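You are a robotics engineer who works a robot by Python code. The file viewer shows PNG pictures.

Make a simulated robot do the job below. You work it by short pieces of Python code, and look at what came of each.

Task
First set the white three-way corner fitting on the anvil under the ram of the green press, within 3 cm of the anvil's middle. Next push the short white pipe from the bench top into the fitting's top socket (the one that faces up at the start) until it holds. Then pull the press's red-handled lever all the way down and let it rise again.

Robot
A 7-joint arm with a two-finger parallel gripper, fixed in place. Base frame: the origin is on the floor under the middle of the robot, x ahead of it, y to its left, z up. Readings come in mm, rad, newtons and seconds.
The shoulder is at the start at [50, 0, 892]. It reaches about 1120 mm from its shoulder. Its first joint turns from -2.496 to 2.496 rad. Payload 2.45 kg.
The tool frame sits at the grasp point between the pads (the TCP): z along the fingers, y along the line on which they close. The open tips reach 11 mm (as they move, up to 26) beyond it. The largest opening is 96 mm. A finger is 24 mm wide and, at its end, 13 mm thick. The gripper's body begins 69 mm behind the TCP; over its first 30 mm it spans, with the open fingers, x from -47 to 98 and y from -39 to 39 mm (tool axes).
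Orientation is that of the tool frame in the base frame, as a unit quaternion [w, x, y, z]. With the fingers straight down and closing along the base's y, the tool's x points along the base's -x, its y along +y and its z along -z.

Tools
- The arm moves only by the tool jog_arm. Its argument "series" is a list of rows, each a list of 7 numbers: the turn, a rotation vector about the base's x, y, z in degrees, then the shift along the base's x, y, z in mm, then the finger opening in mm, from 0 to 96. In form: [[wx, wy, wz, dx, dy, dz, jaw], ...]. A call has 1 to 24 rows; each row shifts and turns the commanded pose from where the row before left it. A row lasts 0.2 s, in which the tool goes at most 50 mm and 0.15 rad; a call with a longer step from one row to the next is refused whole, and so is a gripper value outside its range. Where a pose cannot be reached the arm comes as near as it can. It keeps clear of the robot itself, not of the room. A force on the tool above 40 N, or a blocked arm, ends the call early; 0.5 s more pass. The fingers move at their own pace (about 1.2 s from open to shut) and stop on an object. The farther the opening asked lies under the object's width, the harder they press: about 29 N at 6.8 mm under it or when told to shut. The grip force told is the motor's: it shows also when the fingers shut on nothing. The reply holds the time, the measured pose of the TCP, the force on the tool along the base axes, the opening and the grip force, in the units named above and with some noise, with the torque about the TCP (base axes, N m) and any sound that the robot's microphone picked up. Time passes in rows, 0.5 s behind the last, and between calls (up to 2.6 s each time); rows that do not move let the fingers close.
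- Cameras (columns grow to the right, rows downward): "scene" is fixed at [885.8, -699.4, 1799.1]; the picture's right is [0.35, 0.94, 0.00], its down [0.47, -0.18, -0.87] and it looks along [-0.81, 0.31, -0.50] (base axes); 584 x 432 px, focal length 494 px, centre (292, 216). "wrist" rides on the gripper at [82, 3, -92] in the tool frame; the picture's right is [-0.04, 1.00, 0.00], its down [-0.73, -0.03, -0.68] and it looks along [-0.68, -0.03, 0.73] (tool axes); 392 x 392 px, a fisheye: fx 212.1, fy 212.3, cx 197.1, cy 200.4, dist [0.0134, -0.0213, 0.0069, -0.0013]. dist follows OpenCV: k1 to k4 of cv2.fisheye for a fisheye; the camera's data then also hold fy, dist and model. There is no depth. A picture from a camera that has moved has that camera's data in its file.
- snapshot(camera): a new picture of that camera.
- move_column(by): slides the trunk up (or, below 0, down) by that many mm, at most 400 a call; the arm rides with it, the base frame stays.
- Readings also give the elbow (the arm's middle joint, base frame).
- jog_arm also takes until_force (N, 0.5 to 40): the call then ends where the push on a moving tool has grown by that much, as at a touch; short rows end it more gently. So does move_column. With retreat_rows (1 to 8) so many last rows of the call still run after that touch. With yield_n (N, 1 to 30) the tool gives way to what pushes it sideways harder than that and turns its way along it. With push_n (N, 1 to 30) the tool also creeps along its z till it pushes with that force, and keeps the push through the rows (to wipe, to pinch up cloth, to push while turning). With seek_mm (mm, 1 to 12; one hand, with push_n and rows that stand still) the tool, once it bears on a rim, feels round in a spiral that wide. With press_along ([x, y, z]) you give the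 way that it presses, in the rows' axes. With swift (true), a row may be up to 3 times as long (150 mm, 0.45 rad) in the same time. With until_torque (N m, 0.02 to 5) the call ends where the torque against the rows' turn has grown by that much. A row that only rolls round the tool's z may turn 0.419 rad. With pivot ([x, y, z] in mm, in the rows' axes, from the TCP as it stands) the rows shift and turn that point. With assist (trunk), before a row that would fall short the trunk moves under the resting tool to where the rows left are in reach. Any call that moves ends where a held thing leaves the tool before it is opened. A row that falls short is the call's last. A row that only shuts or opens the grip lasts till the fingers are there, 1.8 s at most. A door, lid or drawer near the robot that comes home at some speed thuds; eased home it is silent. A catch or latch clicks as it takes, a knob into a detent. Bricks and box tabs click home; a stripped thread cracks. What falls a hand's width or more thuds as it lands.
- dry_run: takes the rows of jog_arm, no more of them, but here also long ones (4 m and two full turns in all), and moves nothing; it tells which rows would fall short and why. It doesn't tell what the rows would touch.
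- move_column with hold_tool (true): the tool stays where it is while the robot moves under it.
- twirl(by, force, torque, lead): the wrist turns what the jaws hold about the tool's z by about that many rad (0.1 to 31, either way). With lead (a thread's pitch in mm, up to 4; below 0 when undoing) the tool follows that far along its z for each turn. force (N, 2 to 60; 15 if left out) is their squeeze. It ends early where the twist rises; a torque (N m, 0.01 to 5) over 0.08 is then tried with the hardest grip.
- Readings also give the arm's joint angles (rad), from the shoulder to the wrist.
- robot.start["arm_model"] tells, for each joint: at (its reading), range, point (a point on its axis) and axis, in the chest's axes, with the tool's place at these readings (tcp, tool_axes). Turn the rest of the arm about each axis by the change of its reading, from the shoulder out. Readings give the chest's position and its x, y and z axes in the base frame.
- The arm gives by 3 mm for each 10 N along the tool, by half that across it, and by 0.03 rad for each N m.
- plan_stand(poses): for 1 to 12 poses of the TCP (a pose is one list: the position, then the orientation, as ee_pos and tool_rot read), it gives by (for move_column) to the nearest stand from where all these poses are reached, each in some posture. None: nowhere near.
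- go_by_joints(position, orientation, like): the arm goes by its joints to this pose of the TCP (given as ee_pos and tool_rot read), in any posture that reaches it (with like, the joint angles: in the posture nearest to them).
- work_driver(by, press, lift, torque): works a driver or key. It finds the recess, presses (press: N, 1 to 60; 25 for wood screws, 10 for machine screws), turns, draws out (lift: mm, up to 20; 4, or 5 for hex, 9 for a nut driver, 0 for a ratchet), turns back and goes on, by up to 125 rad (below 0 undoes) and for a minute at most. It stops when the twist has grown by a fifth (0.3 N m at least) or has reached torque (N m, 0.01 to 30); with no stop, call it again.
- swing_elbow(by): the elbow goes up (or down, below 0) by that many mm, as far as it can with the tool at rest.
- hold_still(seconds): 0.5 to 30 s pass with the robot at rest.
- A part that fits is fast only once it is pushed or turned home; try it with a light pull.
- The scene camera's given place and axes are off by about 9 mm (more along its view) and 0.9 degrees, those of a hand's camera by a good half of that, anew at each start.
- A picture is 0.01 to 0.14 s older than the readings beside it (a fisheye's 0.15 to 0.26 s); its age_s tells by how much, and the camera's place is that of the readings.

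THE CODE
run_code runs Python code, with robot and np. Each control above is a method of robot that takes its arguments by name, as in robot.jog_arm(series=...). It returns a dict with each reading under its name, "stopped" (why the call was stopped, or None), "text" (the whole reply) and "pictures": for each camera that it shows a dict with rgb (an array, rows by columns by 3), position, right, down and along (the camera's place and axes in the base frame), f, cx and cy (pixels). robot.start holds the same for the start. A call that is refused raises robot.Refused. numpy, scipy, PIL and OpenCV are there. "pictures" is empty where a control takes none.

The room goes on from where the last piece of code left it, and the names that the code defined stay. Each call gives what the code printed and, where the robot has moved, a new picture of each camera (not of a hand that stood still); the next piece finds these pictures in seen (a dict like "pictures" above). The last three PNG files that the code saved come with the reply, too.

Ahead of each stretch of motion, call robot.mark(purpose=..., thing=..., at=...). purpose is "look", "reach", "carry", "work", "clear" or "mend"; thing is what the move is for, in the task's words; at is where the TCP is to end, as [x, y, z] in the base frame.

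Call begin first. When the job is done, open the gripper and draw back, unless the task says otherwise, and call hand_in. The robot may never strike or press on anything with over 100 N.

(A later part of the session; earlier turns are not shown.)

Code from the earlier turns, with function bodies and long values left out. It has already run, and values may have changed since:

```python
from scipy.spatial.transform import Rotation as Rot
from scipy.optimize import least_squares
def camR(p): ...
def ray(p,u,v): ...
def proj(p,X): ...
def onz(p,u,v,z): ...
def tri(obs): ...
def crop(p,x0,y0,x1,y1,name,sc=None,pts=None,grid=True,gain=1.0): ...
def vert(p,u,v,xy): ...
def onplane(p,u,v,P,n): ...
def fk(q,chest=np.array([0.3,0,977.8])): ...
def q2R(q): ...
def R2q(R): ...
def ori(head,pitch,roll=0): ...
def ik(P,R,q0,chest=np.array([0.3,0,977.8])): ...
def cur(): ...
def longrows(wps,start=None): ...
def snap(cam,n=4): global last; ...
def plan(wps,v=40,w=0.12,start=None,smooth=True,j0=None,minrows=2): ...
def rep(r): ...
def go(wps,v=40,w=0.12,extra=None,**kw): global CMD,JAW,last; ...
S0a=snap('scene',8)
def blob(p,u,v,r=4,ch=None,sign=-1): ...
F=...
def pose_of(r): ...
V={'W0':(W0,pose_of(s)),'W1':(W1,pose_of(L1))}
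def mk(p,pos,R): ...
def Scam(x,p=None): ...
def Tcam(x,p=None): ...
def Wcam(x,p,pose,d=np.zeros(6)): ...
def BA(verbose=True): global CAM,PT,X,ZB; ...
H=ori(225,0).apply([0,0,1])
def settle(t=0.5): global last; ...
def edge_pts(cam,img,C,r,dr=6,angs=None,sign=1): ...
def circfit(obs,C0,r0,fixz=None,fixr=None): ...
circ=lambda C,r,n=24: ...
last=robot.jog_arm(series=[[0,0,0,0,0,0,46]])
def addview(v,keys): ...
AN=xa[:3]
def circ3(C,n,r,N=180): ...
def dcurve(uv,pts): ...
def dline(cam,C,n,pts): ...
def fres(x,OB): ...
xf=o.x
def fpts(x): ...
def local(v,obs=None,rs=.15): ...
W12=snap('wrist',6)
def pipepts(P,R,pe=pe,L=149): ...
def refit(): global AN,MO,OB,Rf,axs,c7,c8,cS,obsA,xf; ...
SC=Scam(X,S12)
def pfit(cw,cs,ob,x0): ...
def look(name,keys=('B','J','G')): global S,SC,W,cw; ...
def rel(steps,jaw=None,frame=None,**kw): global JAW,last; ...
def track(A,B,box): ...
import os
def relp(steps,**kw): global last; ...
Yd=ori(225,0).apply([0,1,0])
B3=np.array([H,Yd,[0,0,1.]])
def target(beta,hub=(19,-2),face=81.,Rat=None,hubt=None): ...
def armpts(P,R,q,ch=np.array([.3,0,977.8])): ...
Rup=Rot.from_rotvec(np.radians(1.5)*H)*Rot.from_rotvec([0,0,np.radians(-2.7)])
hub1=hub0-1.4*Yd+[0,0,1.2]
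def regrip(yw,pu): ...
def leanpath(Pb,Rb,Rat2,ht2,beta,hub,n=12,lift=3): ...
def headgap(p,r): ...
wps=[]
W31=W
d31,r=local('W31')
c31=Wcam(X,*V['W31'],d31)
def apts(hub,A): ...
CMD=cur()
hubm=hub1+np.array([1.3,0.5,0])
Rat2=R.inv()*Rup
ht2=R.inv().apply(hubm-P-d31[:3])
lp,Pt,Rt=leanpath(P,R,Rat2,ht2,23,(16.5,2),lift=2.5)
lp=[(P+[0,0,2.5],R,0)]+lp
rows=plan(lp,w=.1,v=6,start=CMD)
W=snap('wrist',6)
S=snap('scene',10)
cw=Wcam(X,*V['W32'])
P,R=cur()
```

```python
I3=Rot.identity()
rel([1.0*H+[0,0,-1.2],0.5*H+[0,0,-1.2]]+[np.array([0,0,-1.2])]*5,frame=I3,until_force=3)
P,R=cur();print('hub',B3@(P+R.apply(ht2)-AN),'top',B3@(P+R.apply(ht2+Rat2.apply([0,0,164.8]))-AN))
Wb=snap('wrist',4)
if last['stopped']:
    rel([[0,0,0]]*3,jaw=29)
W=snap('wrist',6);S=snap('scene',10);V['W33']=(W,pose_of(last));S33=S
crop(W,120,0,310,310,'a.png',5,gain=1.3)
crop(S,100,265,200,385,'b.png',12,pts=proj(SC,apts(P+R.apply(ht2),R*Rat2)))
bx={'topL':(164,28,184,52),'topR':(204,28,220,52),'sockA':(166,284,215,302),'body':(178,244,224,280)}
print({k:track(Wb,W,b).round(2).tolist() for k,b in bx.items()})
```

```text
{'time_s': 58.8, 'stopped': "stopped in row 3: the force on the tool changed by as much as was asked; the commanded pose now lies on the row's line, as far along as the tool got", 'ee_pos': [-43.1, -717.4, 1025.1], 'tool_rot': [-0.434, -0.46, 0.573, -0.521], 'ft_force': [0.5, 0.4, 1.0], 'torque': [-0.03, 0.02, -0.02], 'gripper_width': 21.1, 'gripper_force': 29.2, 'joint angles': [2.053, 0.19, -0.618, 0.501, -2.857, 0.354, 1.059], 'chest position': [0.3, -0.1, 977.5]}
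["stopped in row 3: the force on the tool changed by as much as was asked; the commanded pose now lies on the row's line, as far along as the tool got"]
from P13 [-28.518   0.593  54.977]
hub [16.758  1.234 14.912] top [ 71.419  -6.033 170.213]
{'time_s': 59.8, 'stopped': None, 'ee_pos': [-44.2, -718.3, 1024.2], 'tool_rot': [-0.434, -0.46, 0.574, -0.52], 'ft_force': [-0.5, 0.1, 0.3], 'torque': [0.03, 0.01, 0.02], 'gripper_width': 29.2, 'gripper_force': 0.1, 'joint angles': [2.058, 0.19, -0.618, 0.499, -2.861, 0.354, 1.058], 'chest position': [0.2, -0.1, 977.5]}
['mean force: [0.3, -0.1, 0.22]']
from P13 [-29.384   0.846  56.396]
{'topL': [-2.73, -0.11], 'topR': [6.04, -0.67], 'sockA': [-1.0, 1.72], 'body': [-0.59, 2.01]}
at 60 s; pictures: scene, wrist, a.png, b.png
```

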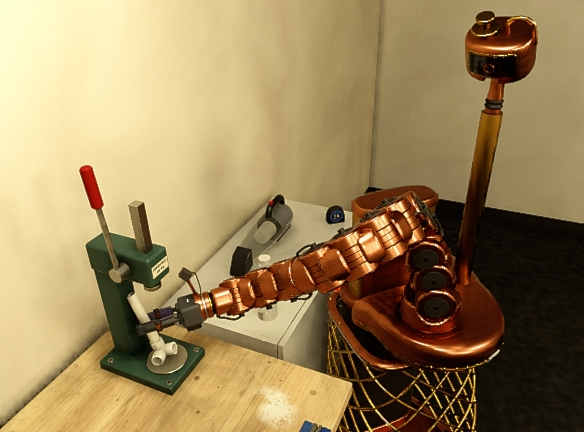

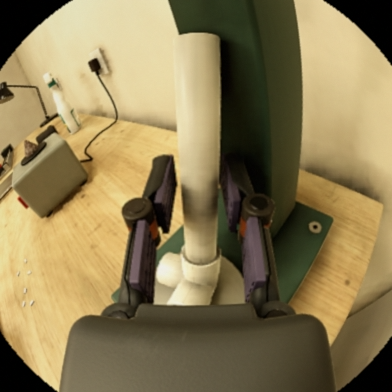

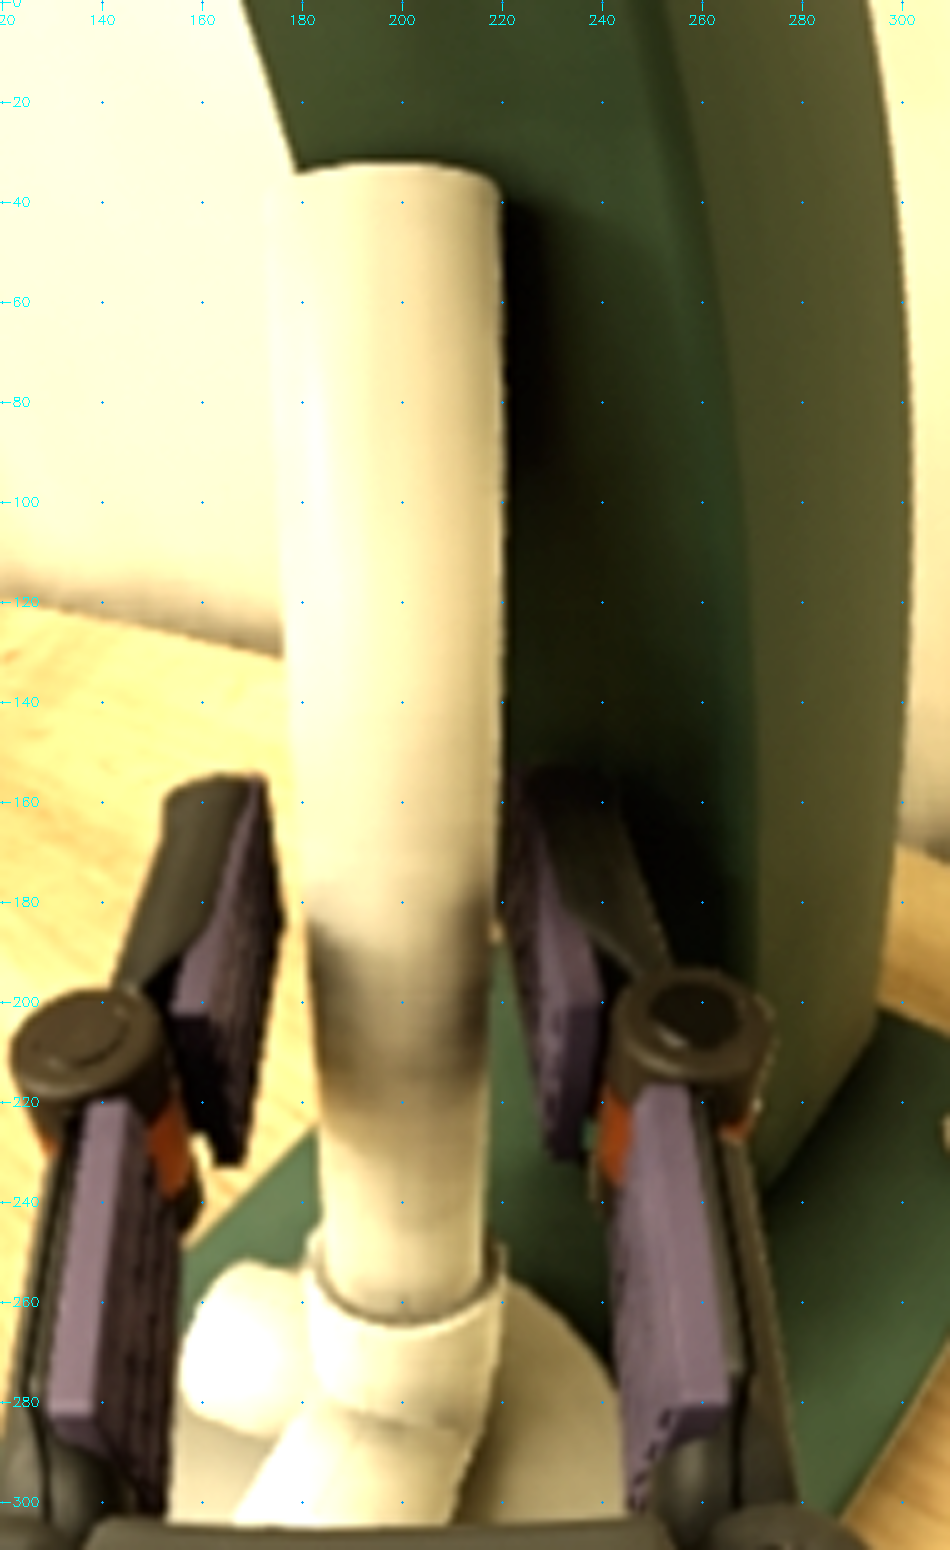

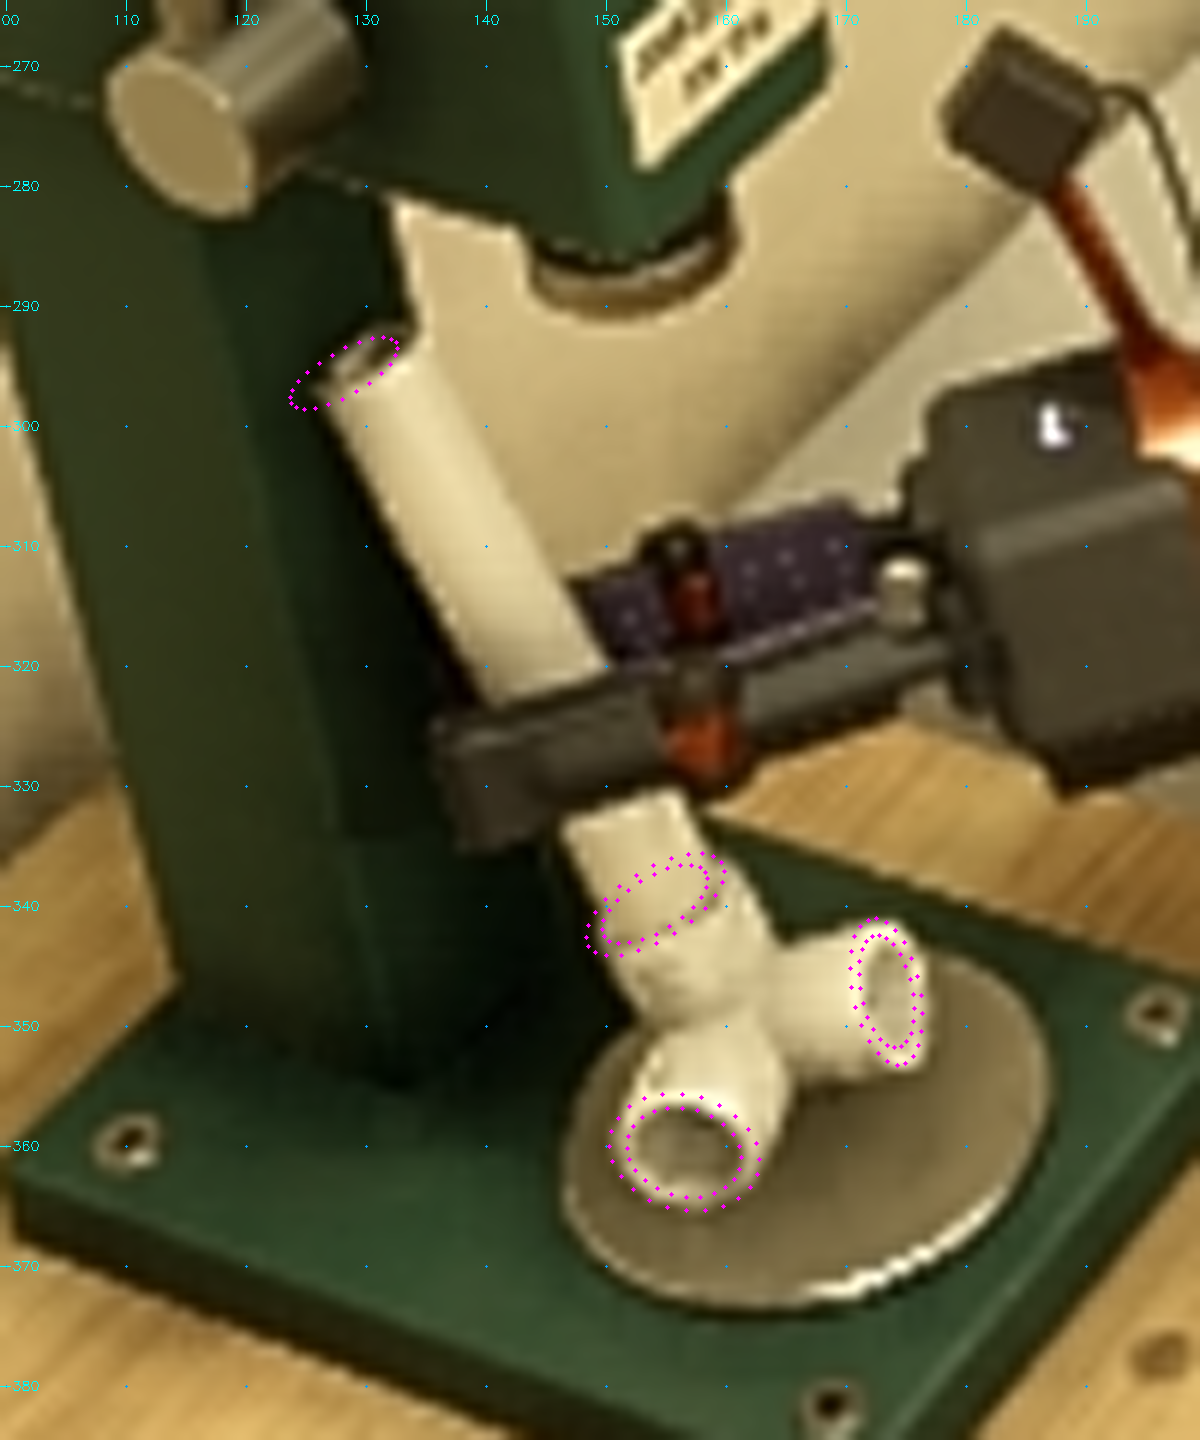

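```python
settle(1.5)
W2_=snap('wrist',6)
print({k:track(W,W2_,b).round(2).tolist() for k,b in {'topR':(208,26,228,52),'sockA':(166,284,215,302),'body':(178,244,224,280),'b4':(305,217,325,237)}.items()})
SC=CAM['S'];sdv=-Yd
for off in (45,50,55,60,65,70):
    h=onplane(SC,114.8,275.8,AN+sdv*off,sdv);t=onplane(SC,85.5,167.5,AN+sdv*off,sdv); b=onplane(SC,97,205,AN+sdv*off,sdv); r0=onplane(SC,116,266.5,AN+sdv*off,sdv)
    print(off,'hubface',B3@(h-AN),'tip',B3@(t-AN),'handle base',B3@(b-AN),'rod root',B3@(r0-AN))
crop(S0a,70,155,180,300,'a.png',10,gain=1.2)
crop(W12,70,0,210,50,'b.png',10,gain=1.8)
```

```text
{'time_s': 61.3, 'stopped': None, 'ee_pos': [-44.2, -718.3, 1024.2], 'tool_rot': [-0.434, -0.46, 0.573, -0.521], 'ft_force': [0.1, -0.4, -0.2], 'torque': [-0.02, 0.0, -0.02], 'gripper_width': 29.2, 'gripper_force': 0.1, 'joint angles': [2.058, 0.19, -0.618, 0.499, -2.861, 0.354, 1.058], 'chest position': [0.2, -0.1, 977.5]}
['mean force: [0.22, 0.18, 0.14]']
{'topR': [0.19, 0.14], 'sockA': [0.06, -0.02], 'body': [0.02, 0.01], 'b4': [-0.12, 0.27]}
45 hubface [ 53.175 -45.    257.954] tip [ 59.781 -45.    503.768] handle base [ 54.083 -45.    426.203] rod root [ 43.274 -45.    284.549]
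50 hubface [ 47.441 -50.    263.1  ] tip [ 53.991 -50.    506.865] handle base [ 48.341 -50.    429.946] rod root [ 37.622 -50.    289.474]
55 hubface [ 41.706 -55.    268.247] tip [ 48.202 -55.    509.961] handle base [ 42.599 -55.    433.689] rod root [ 31.97  -55.    294.399]
60 hubface [ 35.972 -60.    273.394] tip [ 42.412 -60.    513.058] handle base [ 36.856 -60.    437.433] rod root [ 26.318 -60.    299.324]
65 hubface [ 30.237 -65.    278.54 ] tip [ 36.622 -65.    516.154] handle base [ 31.114 -65.    441.176] rod root [ 20.666 -65.    304.249]
70 hubface [ 24.502 -70.    283.687] tip [ 30.833 -70.    519.251] handle base [ 25.372 -70.    444.92 ] rod root [ 15.014 -70.    309.174]
at 61 s; pictures: scene, wrist, a.png, b.png
```

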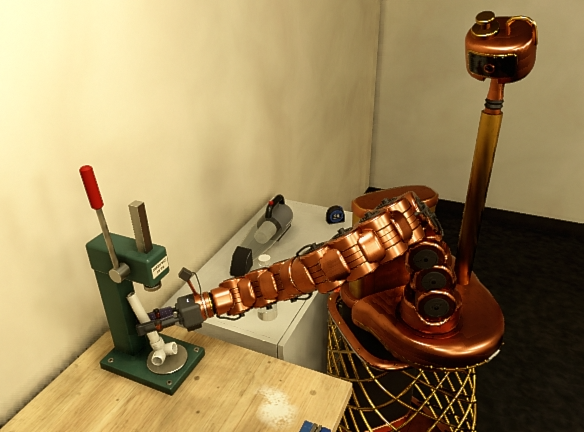

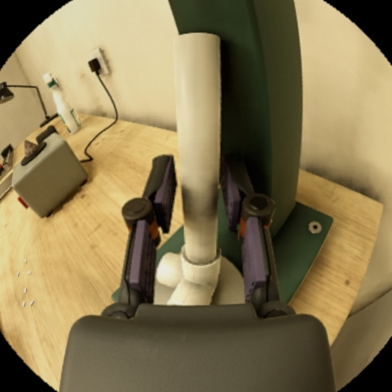

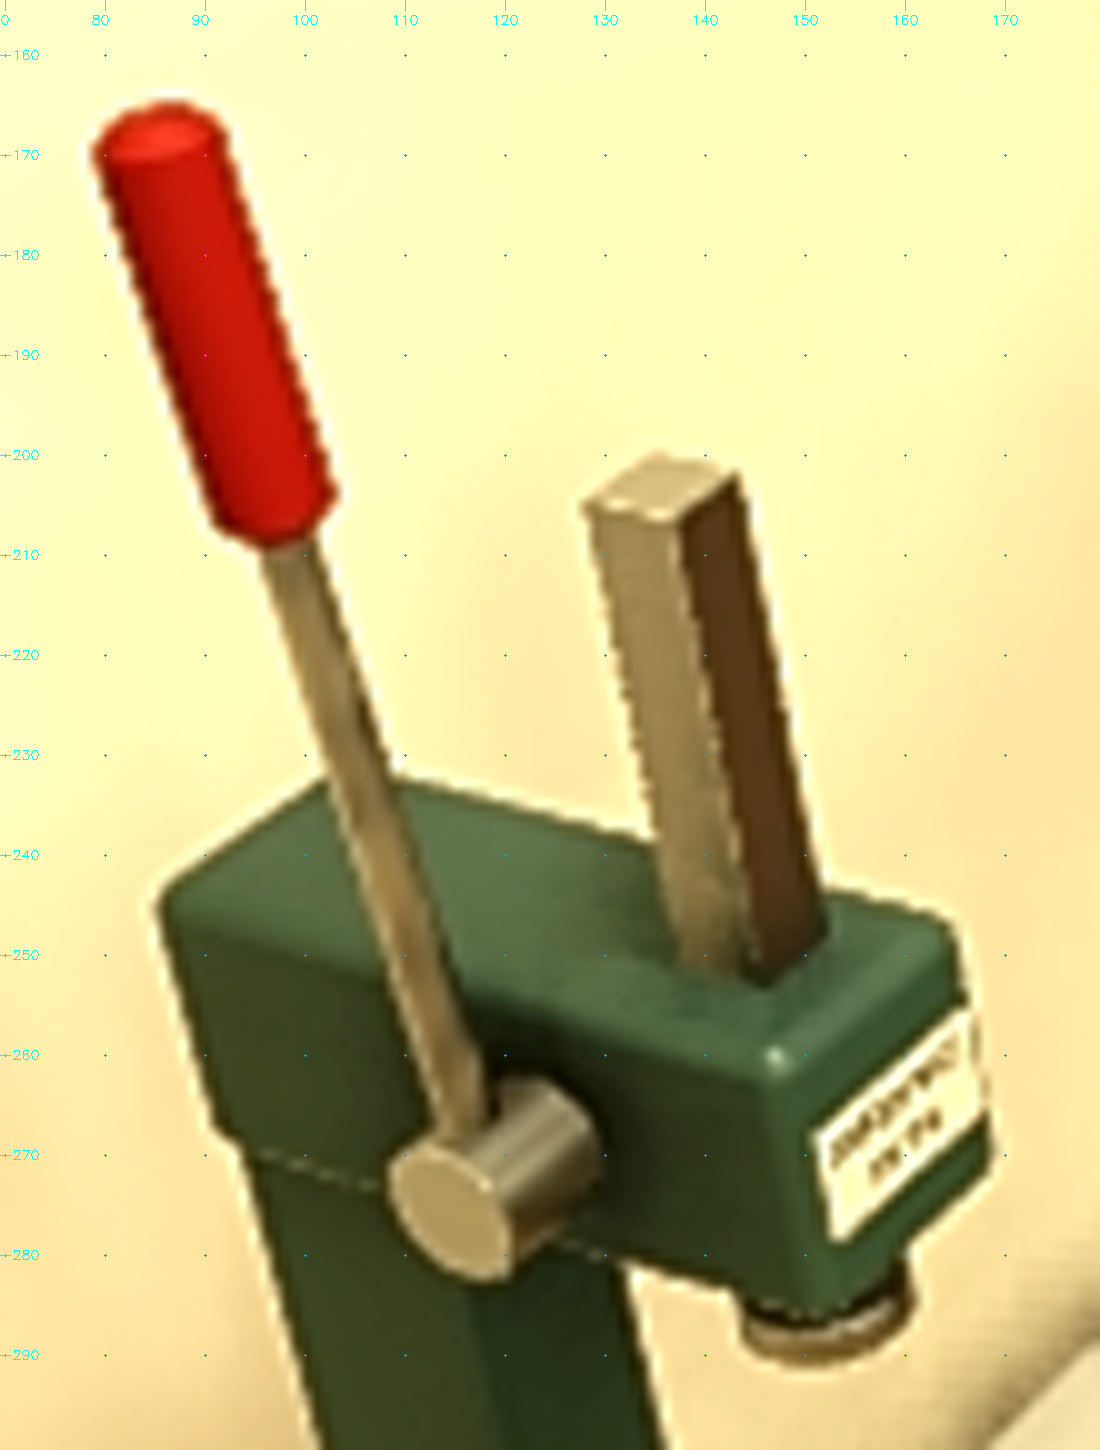

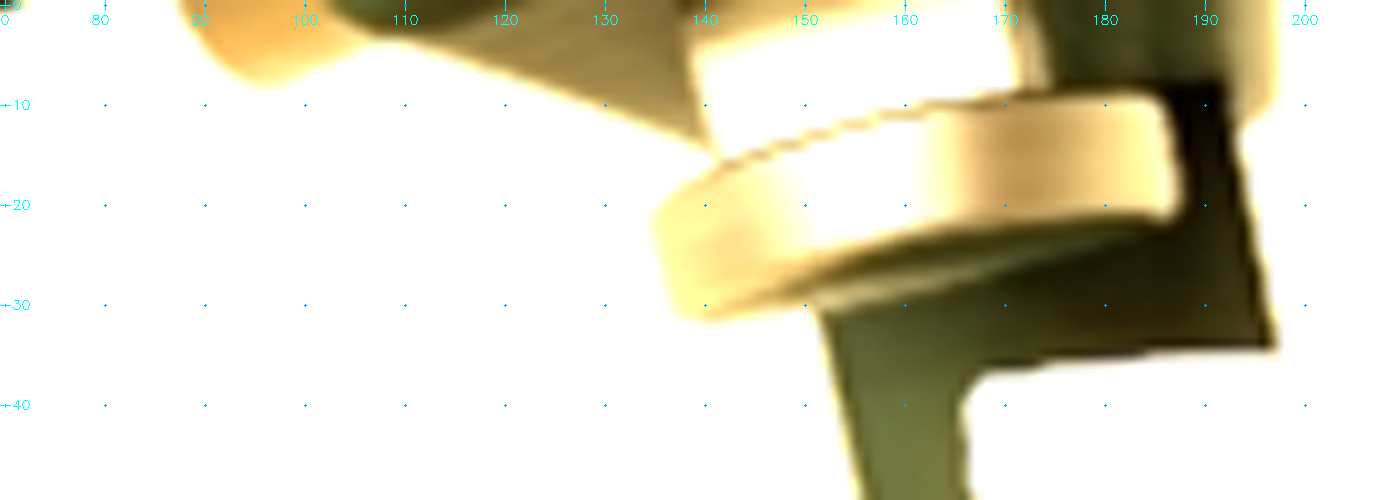

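```python
for hw in(26,28,30,32,34):
    print(hw,B3@(onplane(SC,147,260,AN-hw*Yd,Yd)-AN),B3@(onplane(SC,164,246.5,AN+hw*Yd,Yd)-AN),B3@(onplane(SC,123.8,269,AN-hw*Yd,Yd)-AN))
c12=CAM['W12']
def hf(x):
    C=AN+x[0]*H+x[1]*Yd+[0,0,x[2]];cr=circ3(C,Yd,x[3])
    return np.r_[dcurve(proj(SC,cr),np.array([(108.4,273),(111.5,269.2),(117.5,272.5),(121,279),(118,282.5),(111.5,279.5)])),dcurve(proj(c12,cr),np.array([(87.5,0),(91,5),(96,8.2)])),(dline(c12,C,Yd,[(102,6),(106,4)])-x[3]),(dline(SC,C,Yd,[(121,263.3),(126,277.8)])-x[3])*.5]
o=least_squares(hf,[36,-60,273,16]);print(o.x,o.fun.round(1));hx=o.x
for off in(46,48,50,52,54):
    t=B3@(onplane(SC,85.5,167.5,AN-Yd*off,Yd)-AN);r0=B3@(onplane(SC,115.8,266.5,AN-Yd*off,Yd)-AN);m=(t[0]-r0[0])/(t[2]-r0[2]);print(off,'along at hinge height',r0[0]+m*(hx[2]-r0[2]),np.degrees(np.arctan(m)),np.hypot(t[0]-hx[0],t[2]-hx[2]))
```

```text
26 [-25.205 -26.    307.074] [-28.154  26.    308.394] [ 43.959 -26.    265.208]
28 [-27.175 -28.    308.91 ] [-26.346  28.    306.704] [ 41.766 -28.    267.18 ]
30 [-29.145 -30.    310.747] [-24.538  30.    305.014] [ 39.572 -30.    269.152]
32 [-31.115 -32.    312.583] [-22.729  32.    303.323] [ 37.379 -32.    271.124]
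34 [-33.084 -34.    314.42 ] [-20.921  34.    301.633] [ 35.185 -34.    273.096]
[ 35.158 -59.756 273.493  14.629] [ 1.   0.6 -0.2 -0.   0.7  1.1  0.4  0.5  0.3 -0.1 -0.5 -1.1  1.2]
46 along at hinge height 41.84289161089107 4.156656840847168 232.08405057641644
48 along at hinge height 39.43701297054401 4.1566568408471785 233.0947949146626
50 along at hinge height 37.031134330197034 4.156656840847191 234.13063647380696
52 along at hinge height 34.625255689849986 4.156656840847179 235.19124365061043
54 along at hinge height 32.21937704950292 4.156656840847211 236.27628293838782
at 61 s; pictures: none, as the robot has not moved
```

```python
HG=AN+38*H-49*Yd+[0,0,271];A0=4.2;RL=195
def lever(a,psi,al,rl=None,depth=8,hg=None):
    Rl=Rot.from_rotvec(np.radians(a-A0)*Yd);Rr=Rl*ori(225+psi,al)
    return (HG if hg is None else hg)+Rl.apply([0,0,rl or RL])-Rr.apply([0,0,depth]),Rr
print(B3@(lever(90,0,0)[0]-AN))
P,R=cur();zt=R.apply([0,0,1])
out=[(P-35*zt,R,29),(AN-90*H+45*Yd+[0,0,170],ori(240,15,5),60),(AN-120*H+0*Yd+[0,0,340],ori(230,20),60)]
print(robot.dry_run(series=longrows(out))['text'])
for psi in(-40,-20,0,20,40,60,80):
  for al in(0,20,40,55):
    g=lever(0,psi,al)
    wps=out+[(g[0]-g[1].apply([0,0,60]),g[1],60)]+[(*lever(a,psi,al),0) for a in range(0,140,10)]
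    t=robot.dry_run(series=longrows(wps))['text']
    print(psi,al,t[:150])
```

```text
[-157.062  -49.     277.303]
every row is in reach
-40 0 would fall short: row 4, 5, 6, 7, 8, 9, 10, 13, 14, 15, 16, 17, 18 (row 4: the arm can't take that pose from this posture; short by 82.0 mm and 0.349 
-40 20 would fall short: row 4, 5, 6, 7, 8, 9, 10, 16, 17, 18 (row 4: the arm can't take that pose from this posture; short by 110.0 mm and 0.401 rad; no cle
-40 40 would fall short: row 4, 5, 6, 7, 8, 9, 10, 15, 16, 17, 18 (row 4: the arm can't take that pose from this posture; short by 135.0 mm and 0.506 rad; th
-40 55 would fall short: row 4, 5, 6, 7, 8, 9, 10, 16, 17, 18 (row 4: the arm can't take that pose from this posture; short by 150.0 mm and 0.628 rad; anothe
-20 0 would fall short: row 4, 5, 6, 12, 13, 14, 15, 16, 17, 18 (row 4: the arm can't take that pose from this posture; short by 27.0 mm and 0.07 rad; no cl
-20 20 would fall short: row 4, 5, 6, 7, 13, 14, 15, 16, 17, 18 (row 4: the arm can't take that pose from this posture; short by 72.0 mm and 0.157 rad; no cl
-20 40 would fall short: row 4, 5, 6, 7, 8, 15, 16, 17, 18 (row 4: the arm can't take that pose from this posture; short by 109.0 mm and 0.297 rad; the last 
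-20 55 would fall short: row 4, 5, 6, 7, 8, 9, 16, 17, 18 (row 4: the arm can't take that pose from this posture; short by 132.0 mm and 0.436 rad; another po
0 0 would fall short: row 13, 14, 15, 16, 17, 18 (row 13: joint 3, 6 at its end (1 is at the shoulder); short by 24.0 mm and 0.122 rad; no clear posture r
0 20 would fall short: row 4, 5, 14, 15, 16, 17, 18 (row 4: the arm can't take that pose from this posture; short by 20.0 mm and 0.017 rad; the last pose i
0 40 would fall short: row 4, 5, 6, 7, 16, 17, 18 (row 4: the arm can't take that pose from this posture; short by 81.0 mm and 0.157 rad; the last pose is 
0 55 would fall short: row 4, 5, 6, 7, 8, 17, 18 (row 4: the arm can't take that pose from this posture; short by 115.0 mm and 0.332 rad; another posture o
20 0 would fall short: row 14, 15, 16, 17, 18 (row 14: joint 3, 6 at its end (1 is at the shoulder); short by 35.0 mm and 0.175 rad; the last pose is in re
20 20 would fall short: row 15, 16, 17, 18 (row 15: joint 3, 6 at its end (1 is at the shoulder); short by 18.0 mm and 0.087 rad; the last pose is in reach 
20 40 would fall short: row 4, 5, 6, 16, 17, 18 (row 4: the arm can't take that pose from this posture; short by 54.0 mm and 0.122 rad; the last pose is in 
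20 55 would fall short: row 4, 5, 6, 7, 17, 18 (row 4: the arm can't take that pose from this posture; short by 98.0 mm and 0.314 rad; the last pose is in r
40 0 would fall short: row 11, 12, 13, 14, 15, 16, 17, 18 (row 11: joint 3, 7 at its end (1 is at the shoulder); short by 9.0 mm and 0.052 rad; the last po
40 20 would fall short: row 5, 11, 12, 13, 14, 15, 16, 17, 18 (row 5: joint 7 at its end (1 is at the shoulder); short by 58.0 mm and 0.0 rad; the last pose
40 40 would fall short: row 4, 5, 6, 8, 9, 10, 11, 12, 13, 14, 15, 16, 17, 18 (row 4: joint 7 at its end (1 is at the shoulder); short by 39.0 mm and 0.122 
40 55 would fall short: row 4, 5, 6, 7, 9, 10, 11, 12, 13, 14, 15, 16, 17, 18 (row 4: the arm can't take that pose from this posture; short by 88.0 mm and 0
60 0 would fall short: row 13, 14, 15, 16, 17, 18 (row 13: joint 3, 7 at its end (1 is at the shoulder); short by 36.0 mm and 0.192 rad; another posture of
60 20 would fall short: row 4, 5, 6, 7, 8, 10, 11, 12, 13, 14, 15, 16, 17, 18 (row 4: joint 7 at its end (1 is at the shoulder); short by 47.0 mm and 0.227 
60 40 would fall short: row 4, 5, 6, 7, 8, 18 (row 4: joint 7 at its end (1 is at the shoulder); short by 86.0 mm and 0.384 rad; another posture of the arm 
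60 55 would fall short: row 4, 5, 6, 7, 8, 9, 10 (row 4: joint 7 at its end (1 is at the shoulder); short by 109.0 mm and 0.524 rad; another posture of the 
80 0 would fall short: row 13, 14, 15, 16, 17, 18 (row 13: joint 3, 7 at its end (1 is at the shoulder); short by 19.0 mm and 0.105 rad; another posture of
80 20 would fall short: row 4, 5, 6, 7, 8, 9, 10, 11, 12, 13, 14, 15, 16, 17, 18 (row 4: joint 7 at its end (1 is at the shoulder); short by 79.0 mm and 0.4
80 40 would fall short: row 4, 5, 6, 7, 8, 9, 10, 11, 12, 13, 14, 15, 16, 17, 18 (row 4: joint 7 at its end (1 is at the shoulder); short by 111.0 mm and 0.
80 55 would fall short: row 4, 5, 6, 7, 8, 9, 10, 11 (row 4: joint 7 at its end (1 is at the shoulder); short by 131.0 mm and 0.768 rad; another posture of
at 61 s; pictures: scene, wrist
```

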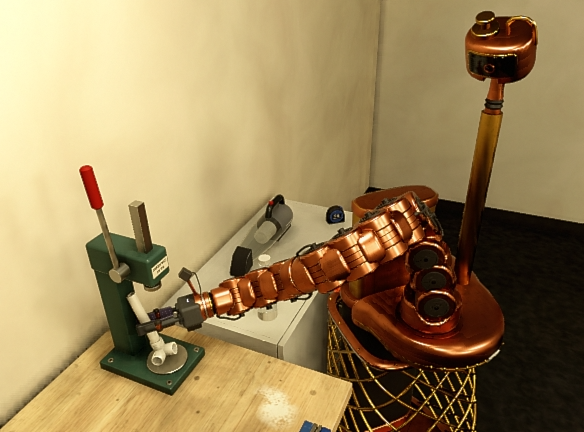

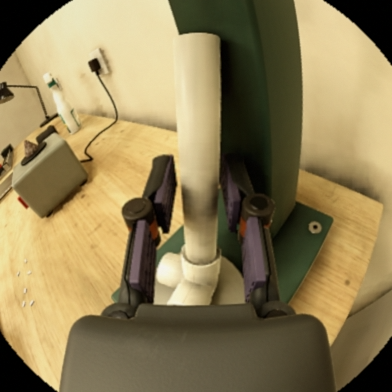

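```python
RL=207;DEP=4
def lev(a,hg=None):
    Rl=Rot.from_rotvec(np.radians(a-A0)*Yd);Rr=ori(225,max(6-0.28*a,-20))
    return (HG if hg is None else hg)+Rl.apply([0,0,RL])-Rr.apply([0,0,DEP]),Rr
g=lev(0)
out=[(P-40*zt+R.apply([0,1,0]),R,29),(AN-90*H+45*Yd+[0,0,175],ori(240,10,5),56),(AN-95*H-15*Yd+[0,0,380],ori(230,8),56),(g[0]-g[1].apply([0,0,95]),g[1],56)]
print(robot.dry_run(series=longrows(out+[(*lev(a),0) for a in range(0,140,10)]))['text'])
CMD=cur();JAW=29
robot.mark(purpose='clear',thing='short white pipe',at=out[0][0].round().tolist())
go(out[:1],v=12)
W=snap('wrist',6);S=snap('scene',10);V['W34']=(W,pose_of(last));S34=S
print({k:track(S33,S,b).round(2).tolist() for k,b in {'top':(122,290,142,312),'fit':(148,340,180,368)}.items()})
crop(W,120,0,310,310,'a.png',5,gain=1.2);crop(S,100,265,200,385,'b.png',10)
```

```text
every row is in reach
{'time_s': 62.9, 'stopped': None, 'ee_pos': [-43.8, -678.6, 1027.3], 'tool_rot': [-0.434, -0.46, 0.573, -0.521], 'ft_force': [-0.3, 0.1, 0.7], 'torque': [-0.03, 0.0, -0.01], 'gripper_width': 29.2, 'gripper_force': 0.1, 'joint angles': [1.93, 0.18, -0.602, 0.565, -2.852, 0.401, 1.117], 'chest position': [0.2, -0.2, 977.5]}
rows 6 err [ 0.658 -0.198  0.092] [0. 0. 0.]
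{'top': [0.01, 0.01], 'fit': [-0.03, -0.0]}
at 63 s; pictures: scene, wrist, a.png, b.png
```

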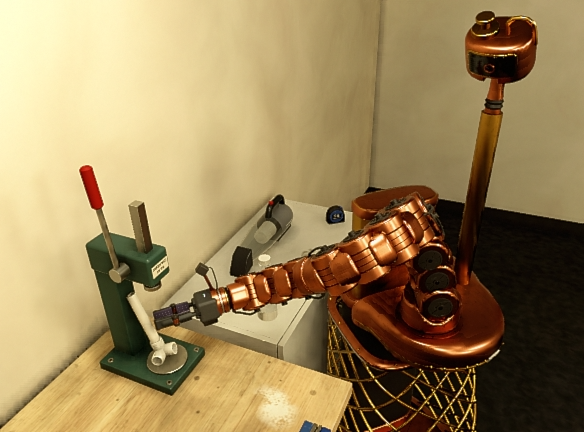

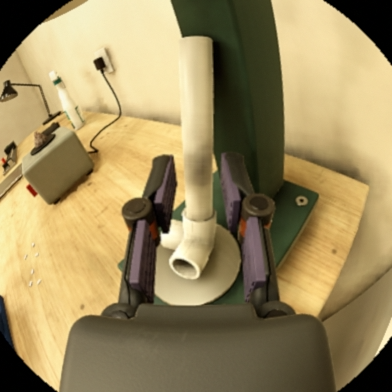

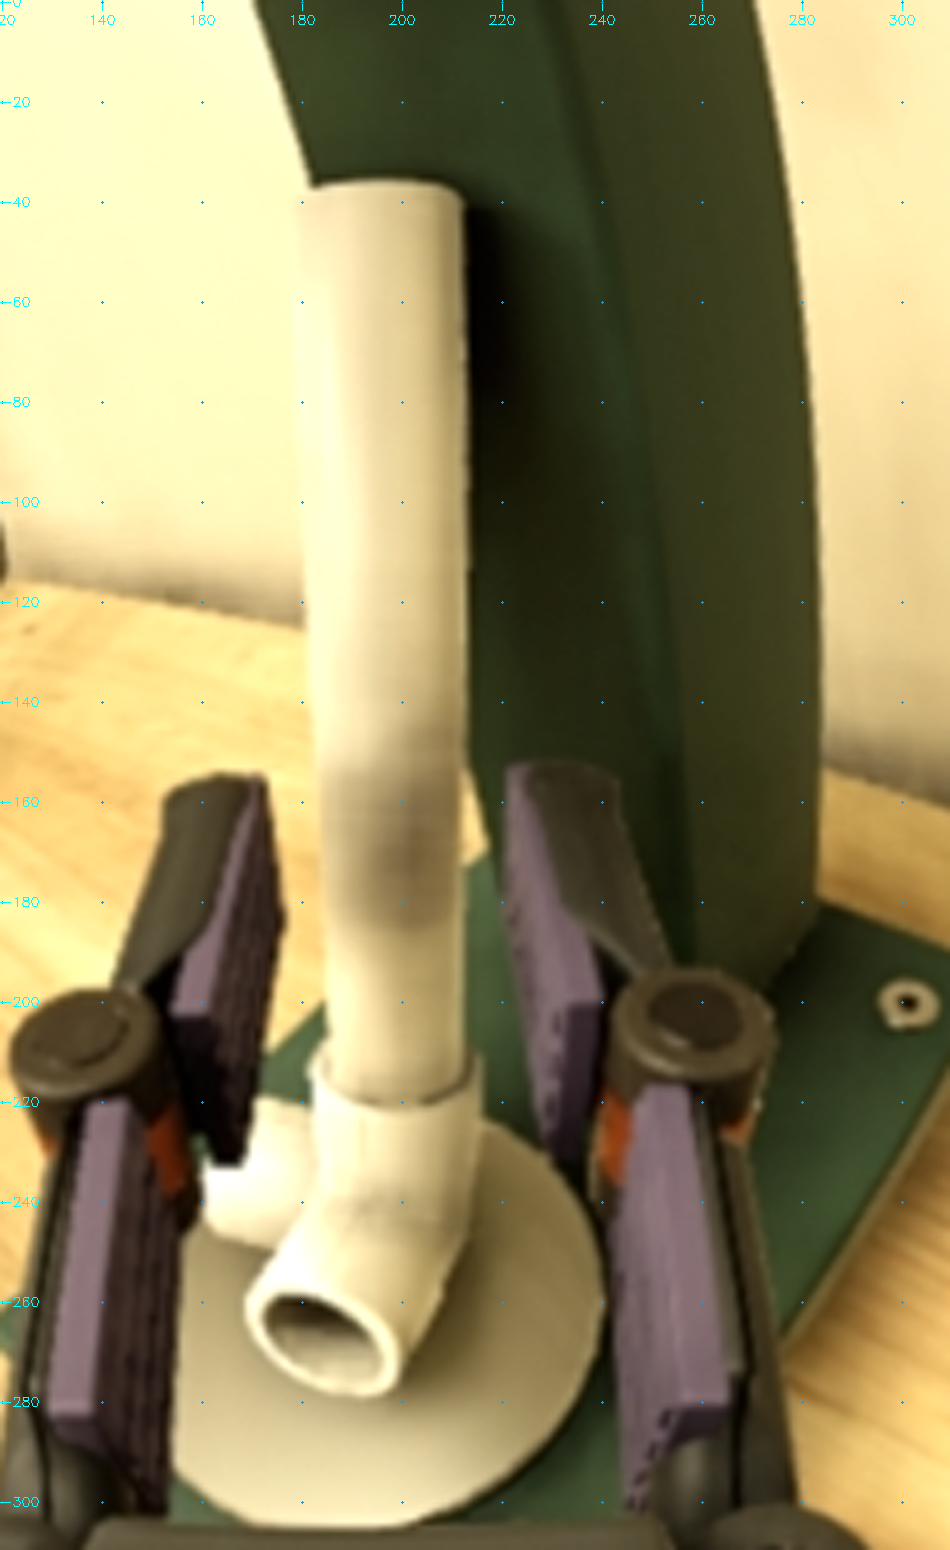

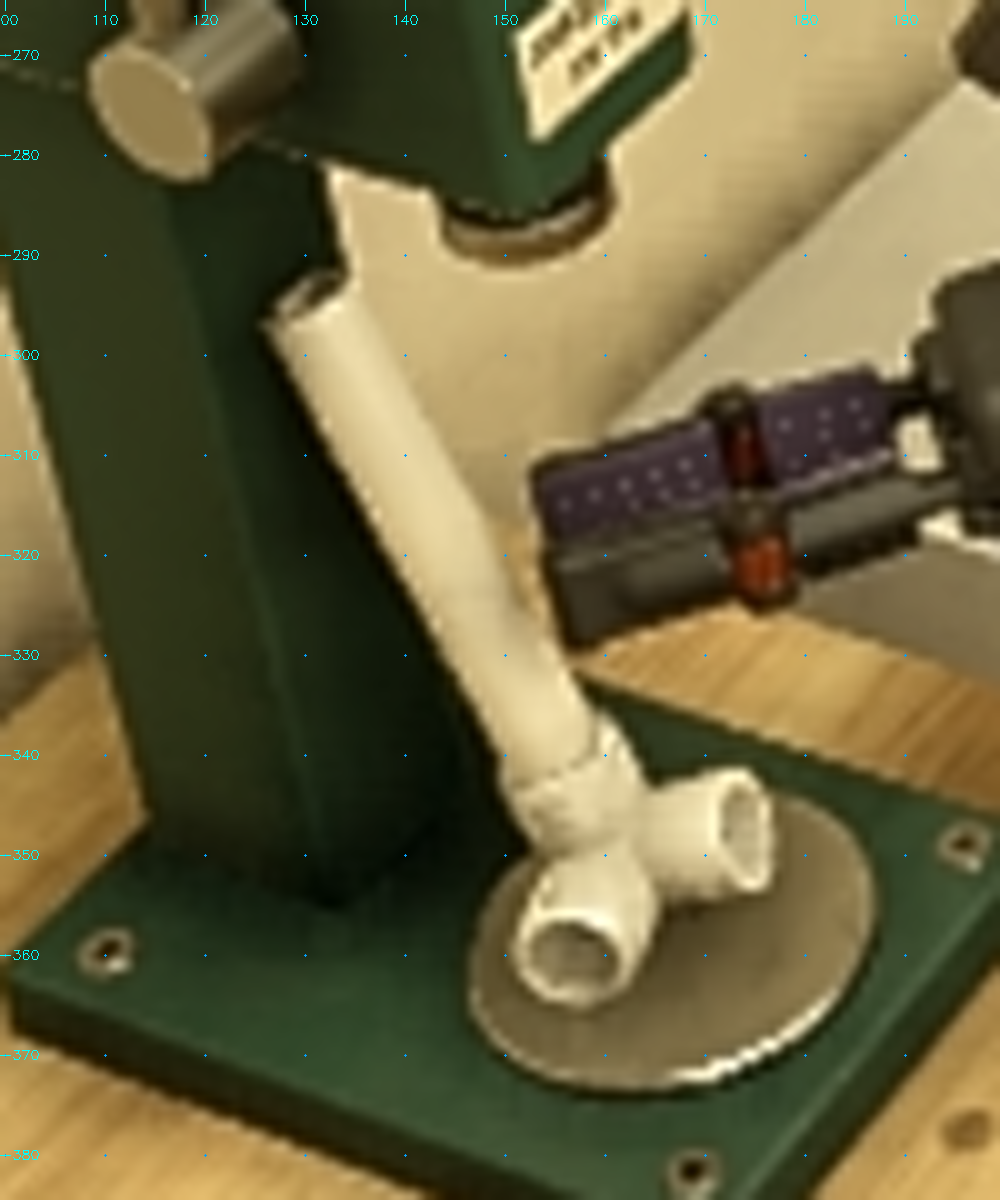

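```python
robot.mark(purpose='reach',thing="press's red-handled lever",at=g[0].round().tolist())
print(robot.dry_run(series=plan(out[1:],v=38,w=.125,start=CMD))['text'])
go(out[1:],v=38,w=.125)
W=snap('wrist',6);S=snap('scene',10);V['W35']=(W,pose_of(last));S35=S;W35=W;cw=Wcam(X,*V['W35'])
lv=lambda a,hg=None:np.array([(HG if hg is None else hg)+Rot.from_rotvec(np.radians(a-A0)*Yd).apply([0,0,r_]) for r_ in(0,50,100,157,207,233)])
crop(W,120,40,320,310,'a.png',5,gain=1.2,pts=proj(cw,np.r_[lv(0),list(PT.values())]))
crop(S,60,110,260,385,'b.png',5)
```

```text
every row is in reach
{'time_s': 66.8, 'stopped': None, 'ee_pos': [51.5, -695.7, 1415.2], 'tool_rot': [-0.616, -0.287, 0.688, -0.255], 'ft_force': [0.4, 0.7, -0.9], 'torque': [-0.03, 0.03, 0.02], 'gripper_width': 56.0, 'gripper_force': 0.0, 'joint angles': [1.293, 0.188, -0.075, 0.195, -1.237, 0.401, -1.845], 'chest position': [0.3, 0.0, 977.3]}
rows 15 err [-1.387  0.324 -1.113] [ 0.382 -0.162  0.148]
at 67 s; pictures: scene, wrist, a.png, b.png
```

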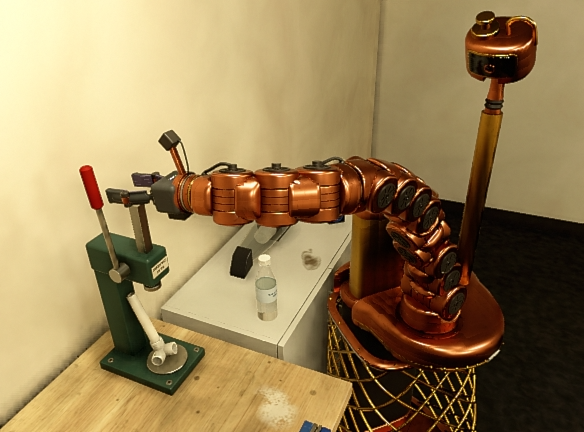

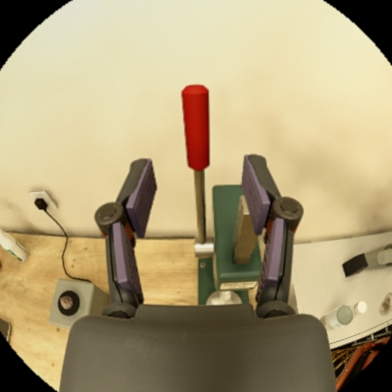

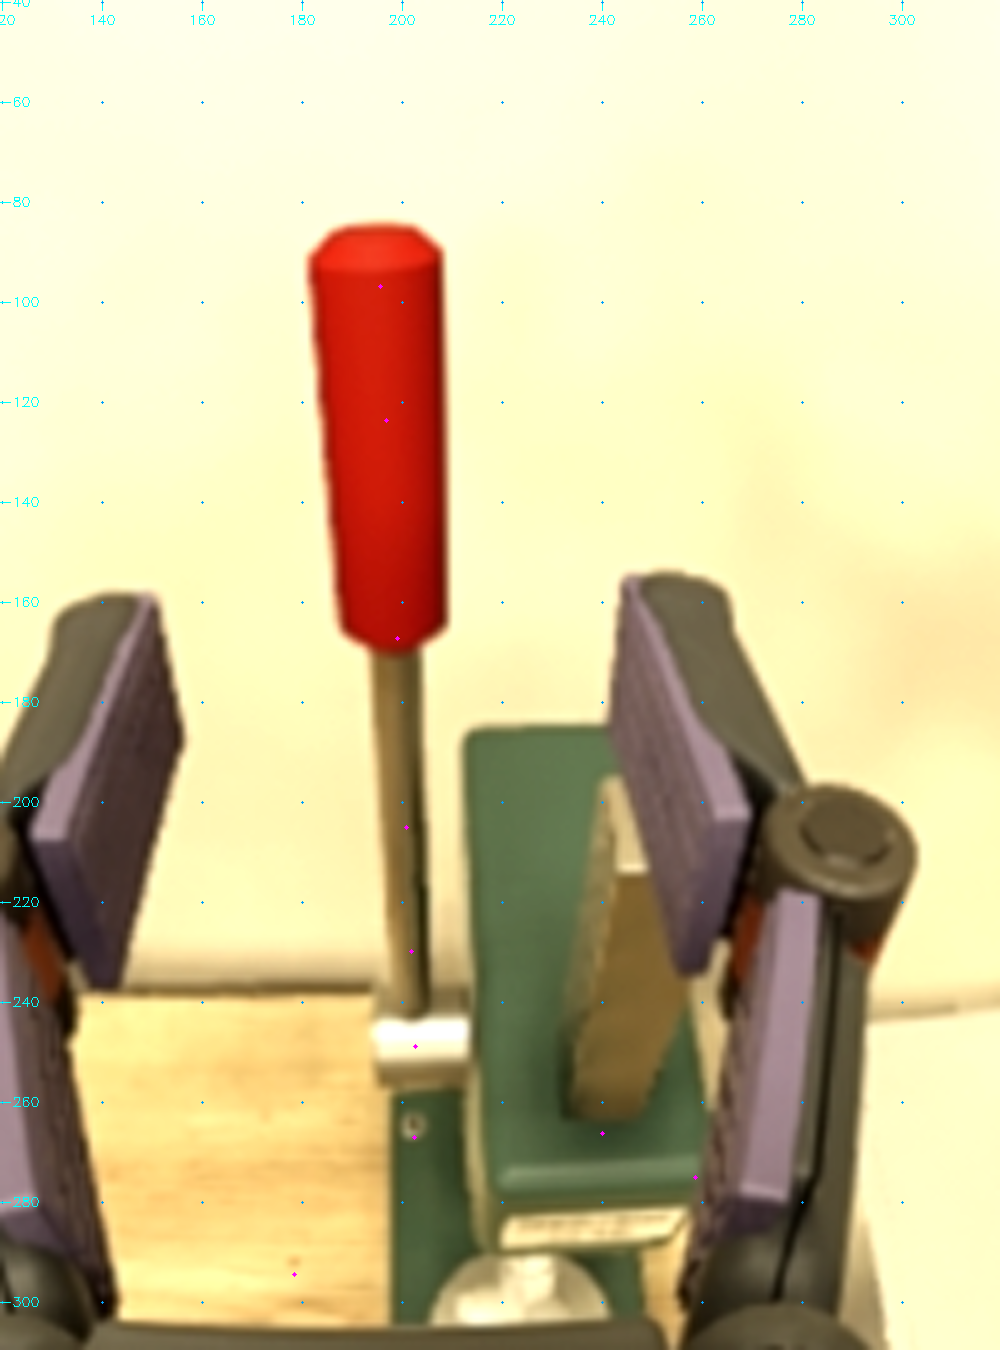

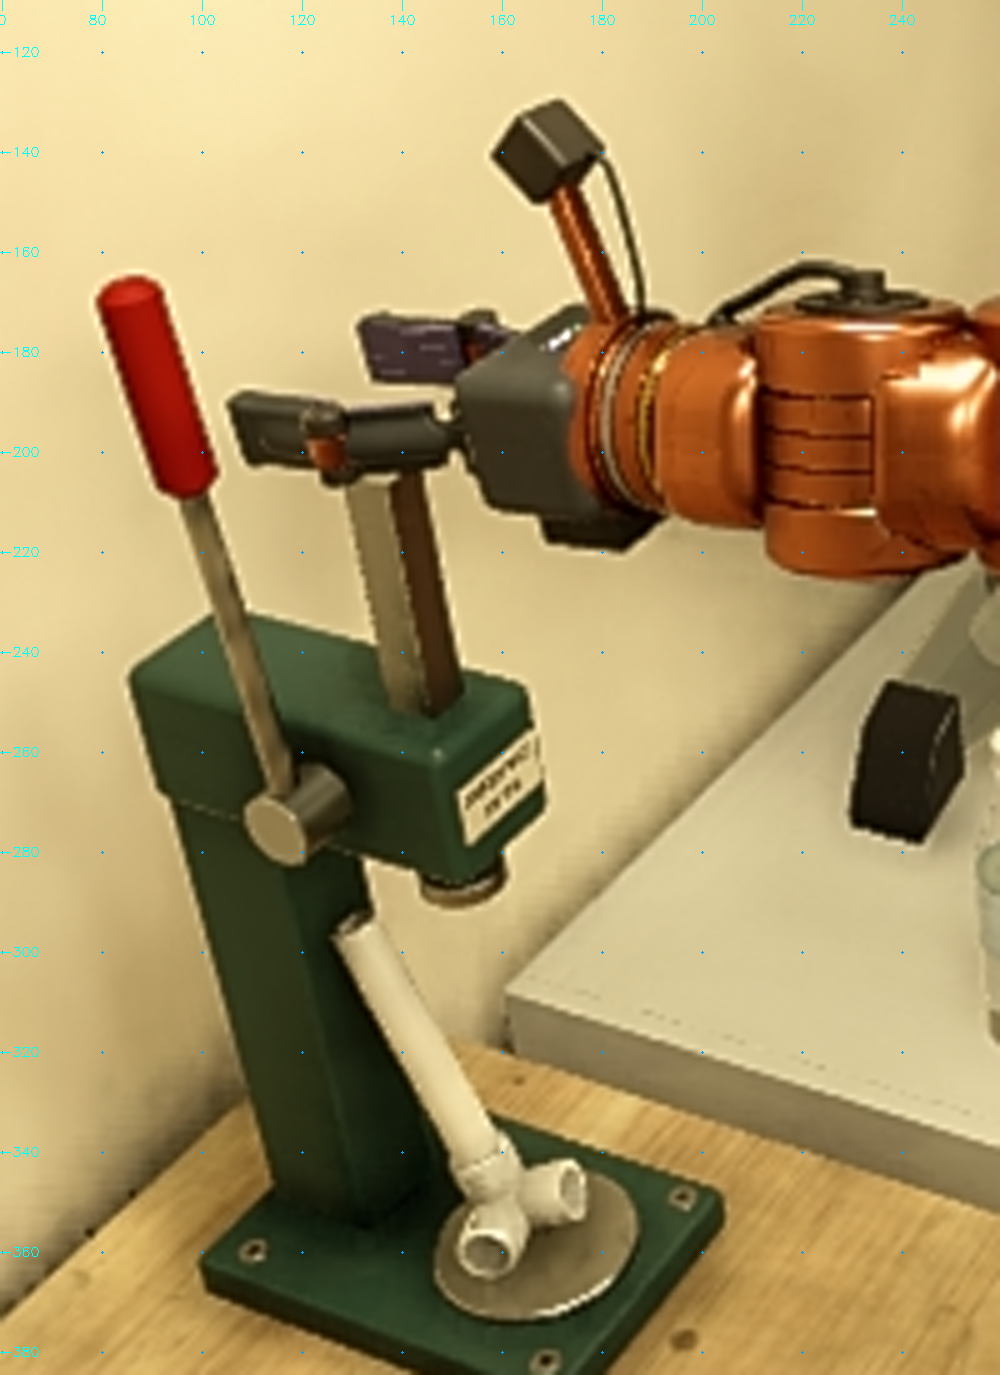

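```python
F['G']['W35']=blob(W35,178.3,291.8,2.2);F['b3']['W35']=blob(W35,202.3,264.4,1.3)
F['tip']={'S':(85.3,166.7),'W35':(195,86.3)};F['hb']={'S':(96.8,204.7),'W35':(198.3,162.5)};F['root']={'S':(115.9,266.3),'W35':(202,241.3)}
F['hfl']={'S':(147,260),'W35':(221,275)}
print(F['G']['W35'],F['b3']['W35'])
Xold=X.copy();P,R=cur()
def f(x):
    d=x[:6];c=Wcam(X,*V['W35'],d);r=[d[:3]/4,d[3:]/.4]
    for k in('G','b3'): r.append((proj(c,PT[k])[0]-F[k]['W35'])/.4)
    for i,k in enumerate(('tip','hb','root','hfl')):
        p=x[6+3*i:9+3*i];r+=[(proj(c,p)[0]-F[k]['W35'])/1,(proj(SC,p)[0]-F[k]['S'])/.6]
    Rr=Rot.from_rotvec(np.radians(d[3:]))*R
    r.append((proj(SC,P+d[:3]+Rr.apply([[11.5,28,21.8],[-11.5,28,21.8]]))-[(131.3,175.3),(133.7,185)]).ravel()/.8)
    return np.concatenate(r)
o=least_squares(f,np.r_[np.zeros(6),np.concatenate([tri([(cw,*F[k]['W35']),(SC,*F[k]['S'])])[0] for k in('tip','hb','root','hfl')])])
d35=o.x[:6];print(d35,B3@d35[:3],o.fun.round(1));LP=o.x[6:].reshape(4,3);print((LP-AN)@B3.T)
c35=Wcam(X,*V['W35'],d35)
def hf2(x):
    C=AN+x[0]*H+x[1]*Yd+[0,0,x[2]]
    return np.r_[hf(x),(dline(c35,C,Yd,[(196,236.5),(210,236.7),(198,256.8),(210,256.8)])-x[3])*.7,dcurve(proj(c35,circ3(C,Yd,x[3])),np.array([(194,246)]))]
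o=least_squares(hf2,hx);print(o.x,o.fun.round(1))
crop(S35,95,165,165,215,'a.png',18,gain=1.3);crop(W35,180,220,240,295,'b.png',14)
```

```text
(178.3777564717162, 291.8274209012464) (202.0, 264.0)
[ 1.795  0.066 -2.246  0.557 -0.338 -0.077] [-1.316 -1.223 -2.246] [ 0.4  0.  -0.6  1.4 -0.8 -0.2 -0.3 -0.2  0.5  0.9 -0.1  0.6 -0.2 -0.7 -0.  -0.2  0.2  0.2 -0.3 -0.6  0.5  0.2 -0.1 -0.2  0.2  0.  -0.7 -0.8  0.7
  1.4]
[[ 53.686 -50.251 509.493]
 [ 47.945 -50.465 430.665]
 [ 36.494 -50.505 290.364]
 [-25.394 -25.917 307.039]]
[ 34.926 -60.056 274.147  15.272] [ 0.7  0.1 -0.5 -0.2  0.6  1.   0.9  1.   0.3 -0.  -0.4 -1.6  1.1  0.7  0.1  0.3  0.6 -1.4]
at 67 s; pictures: a.png, b.png
```

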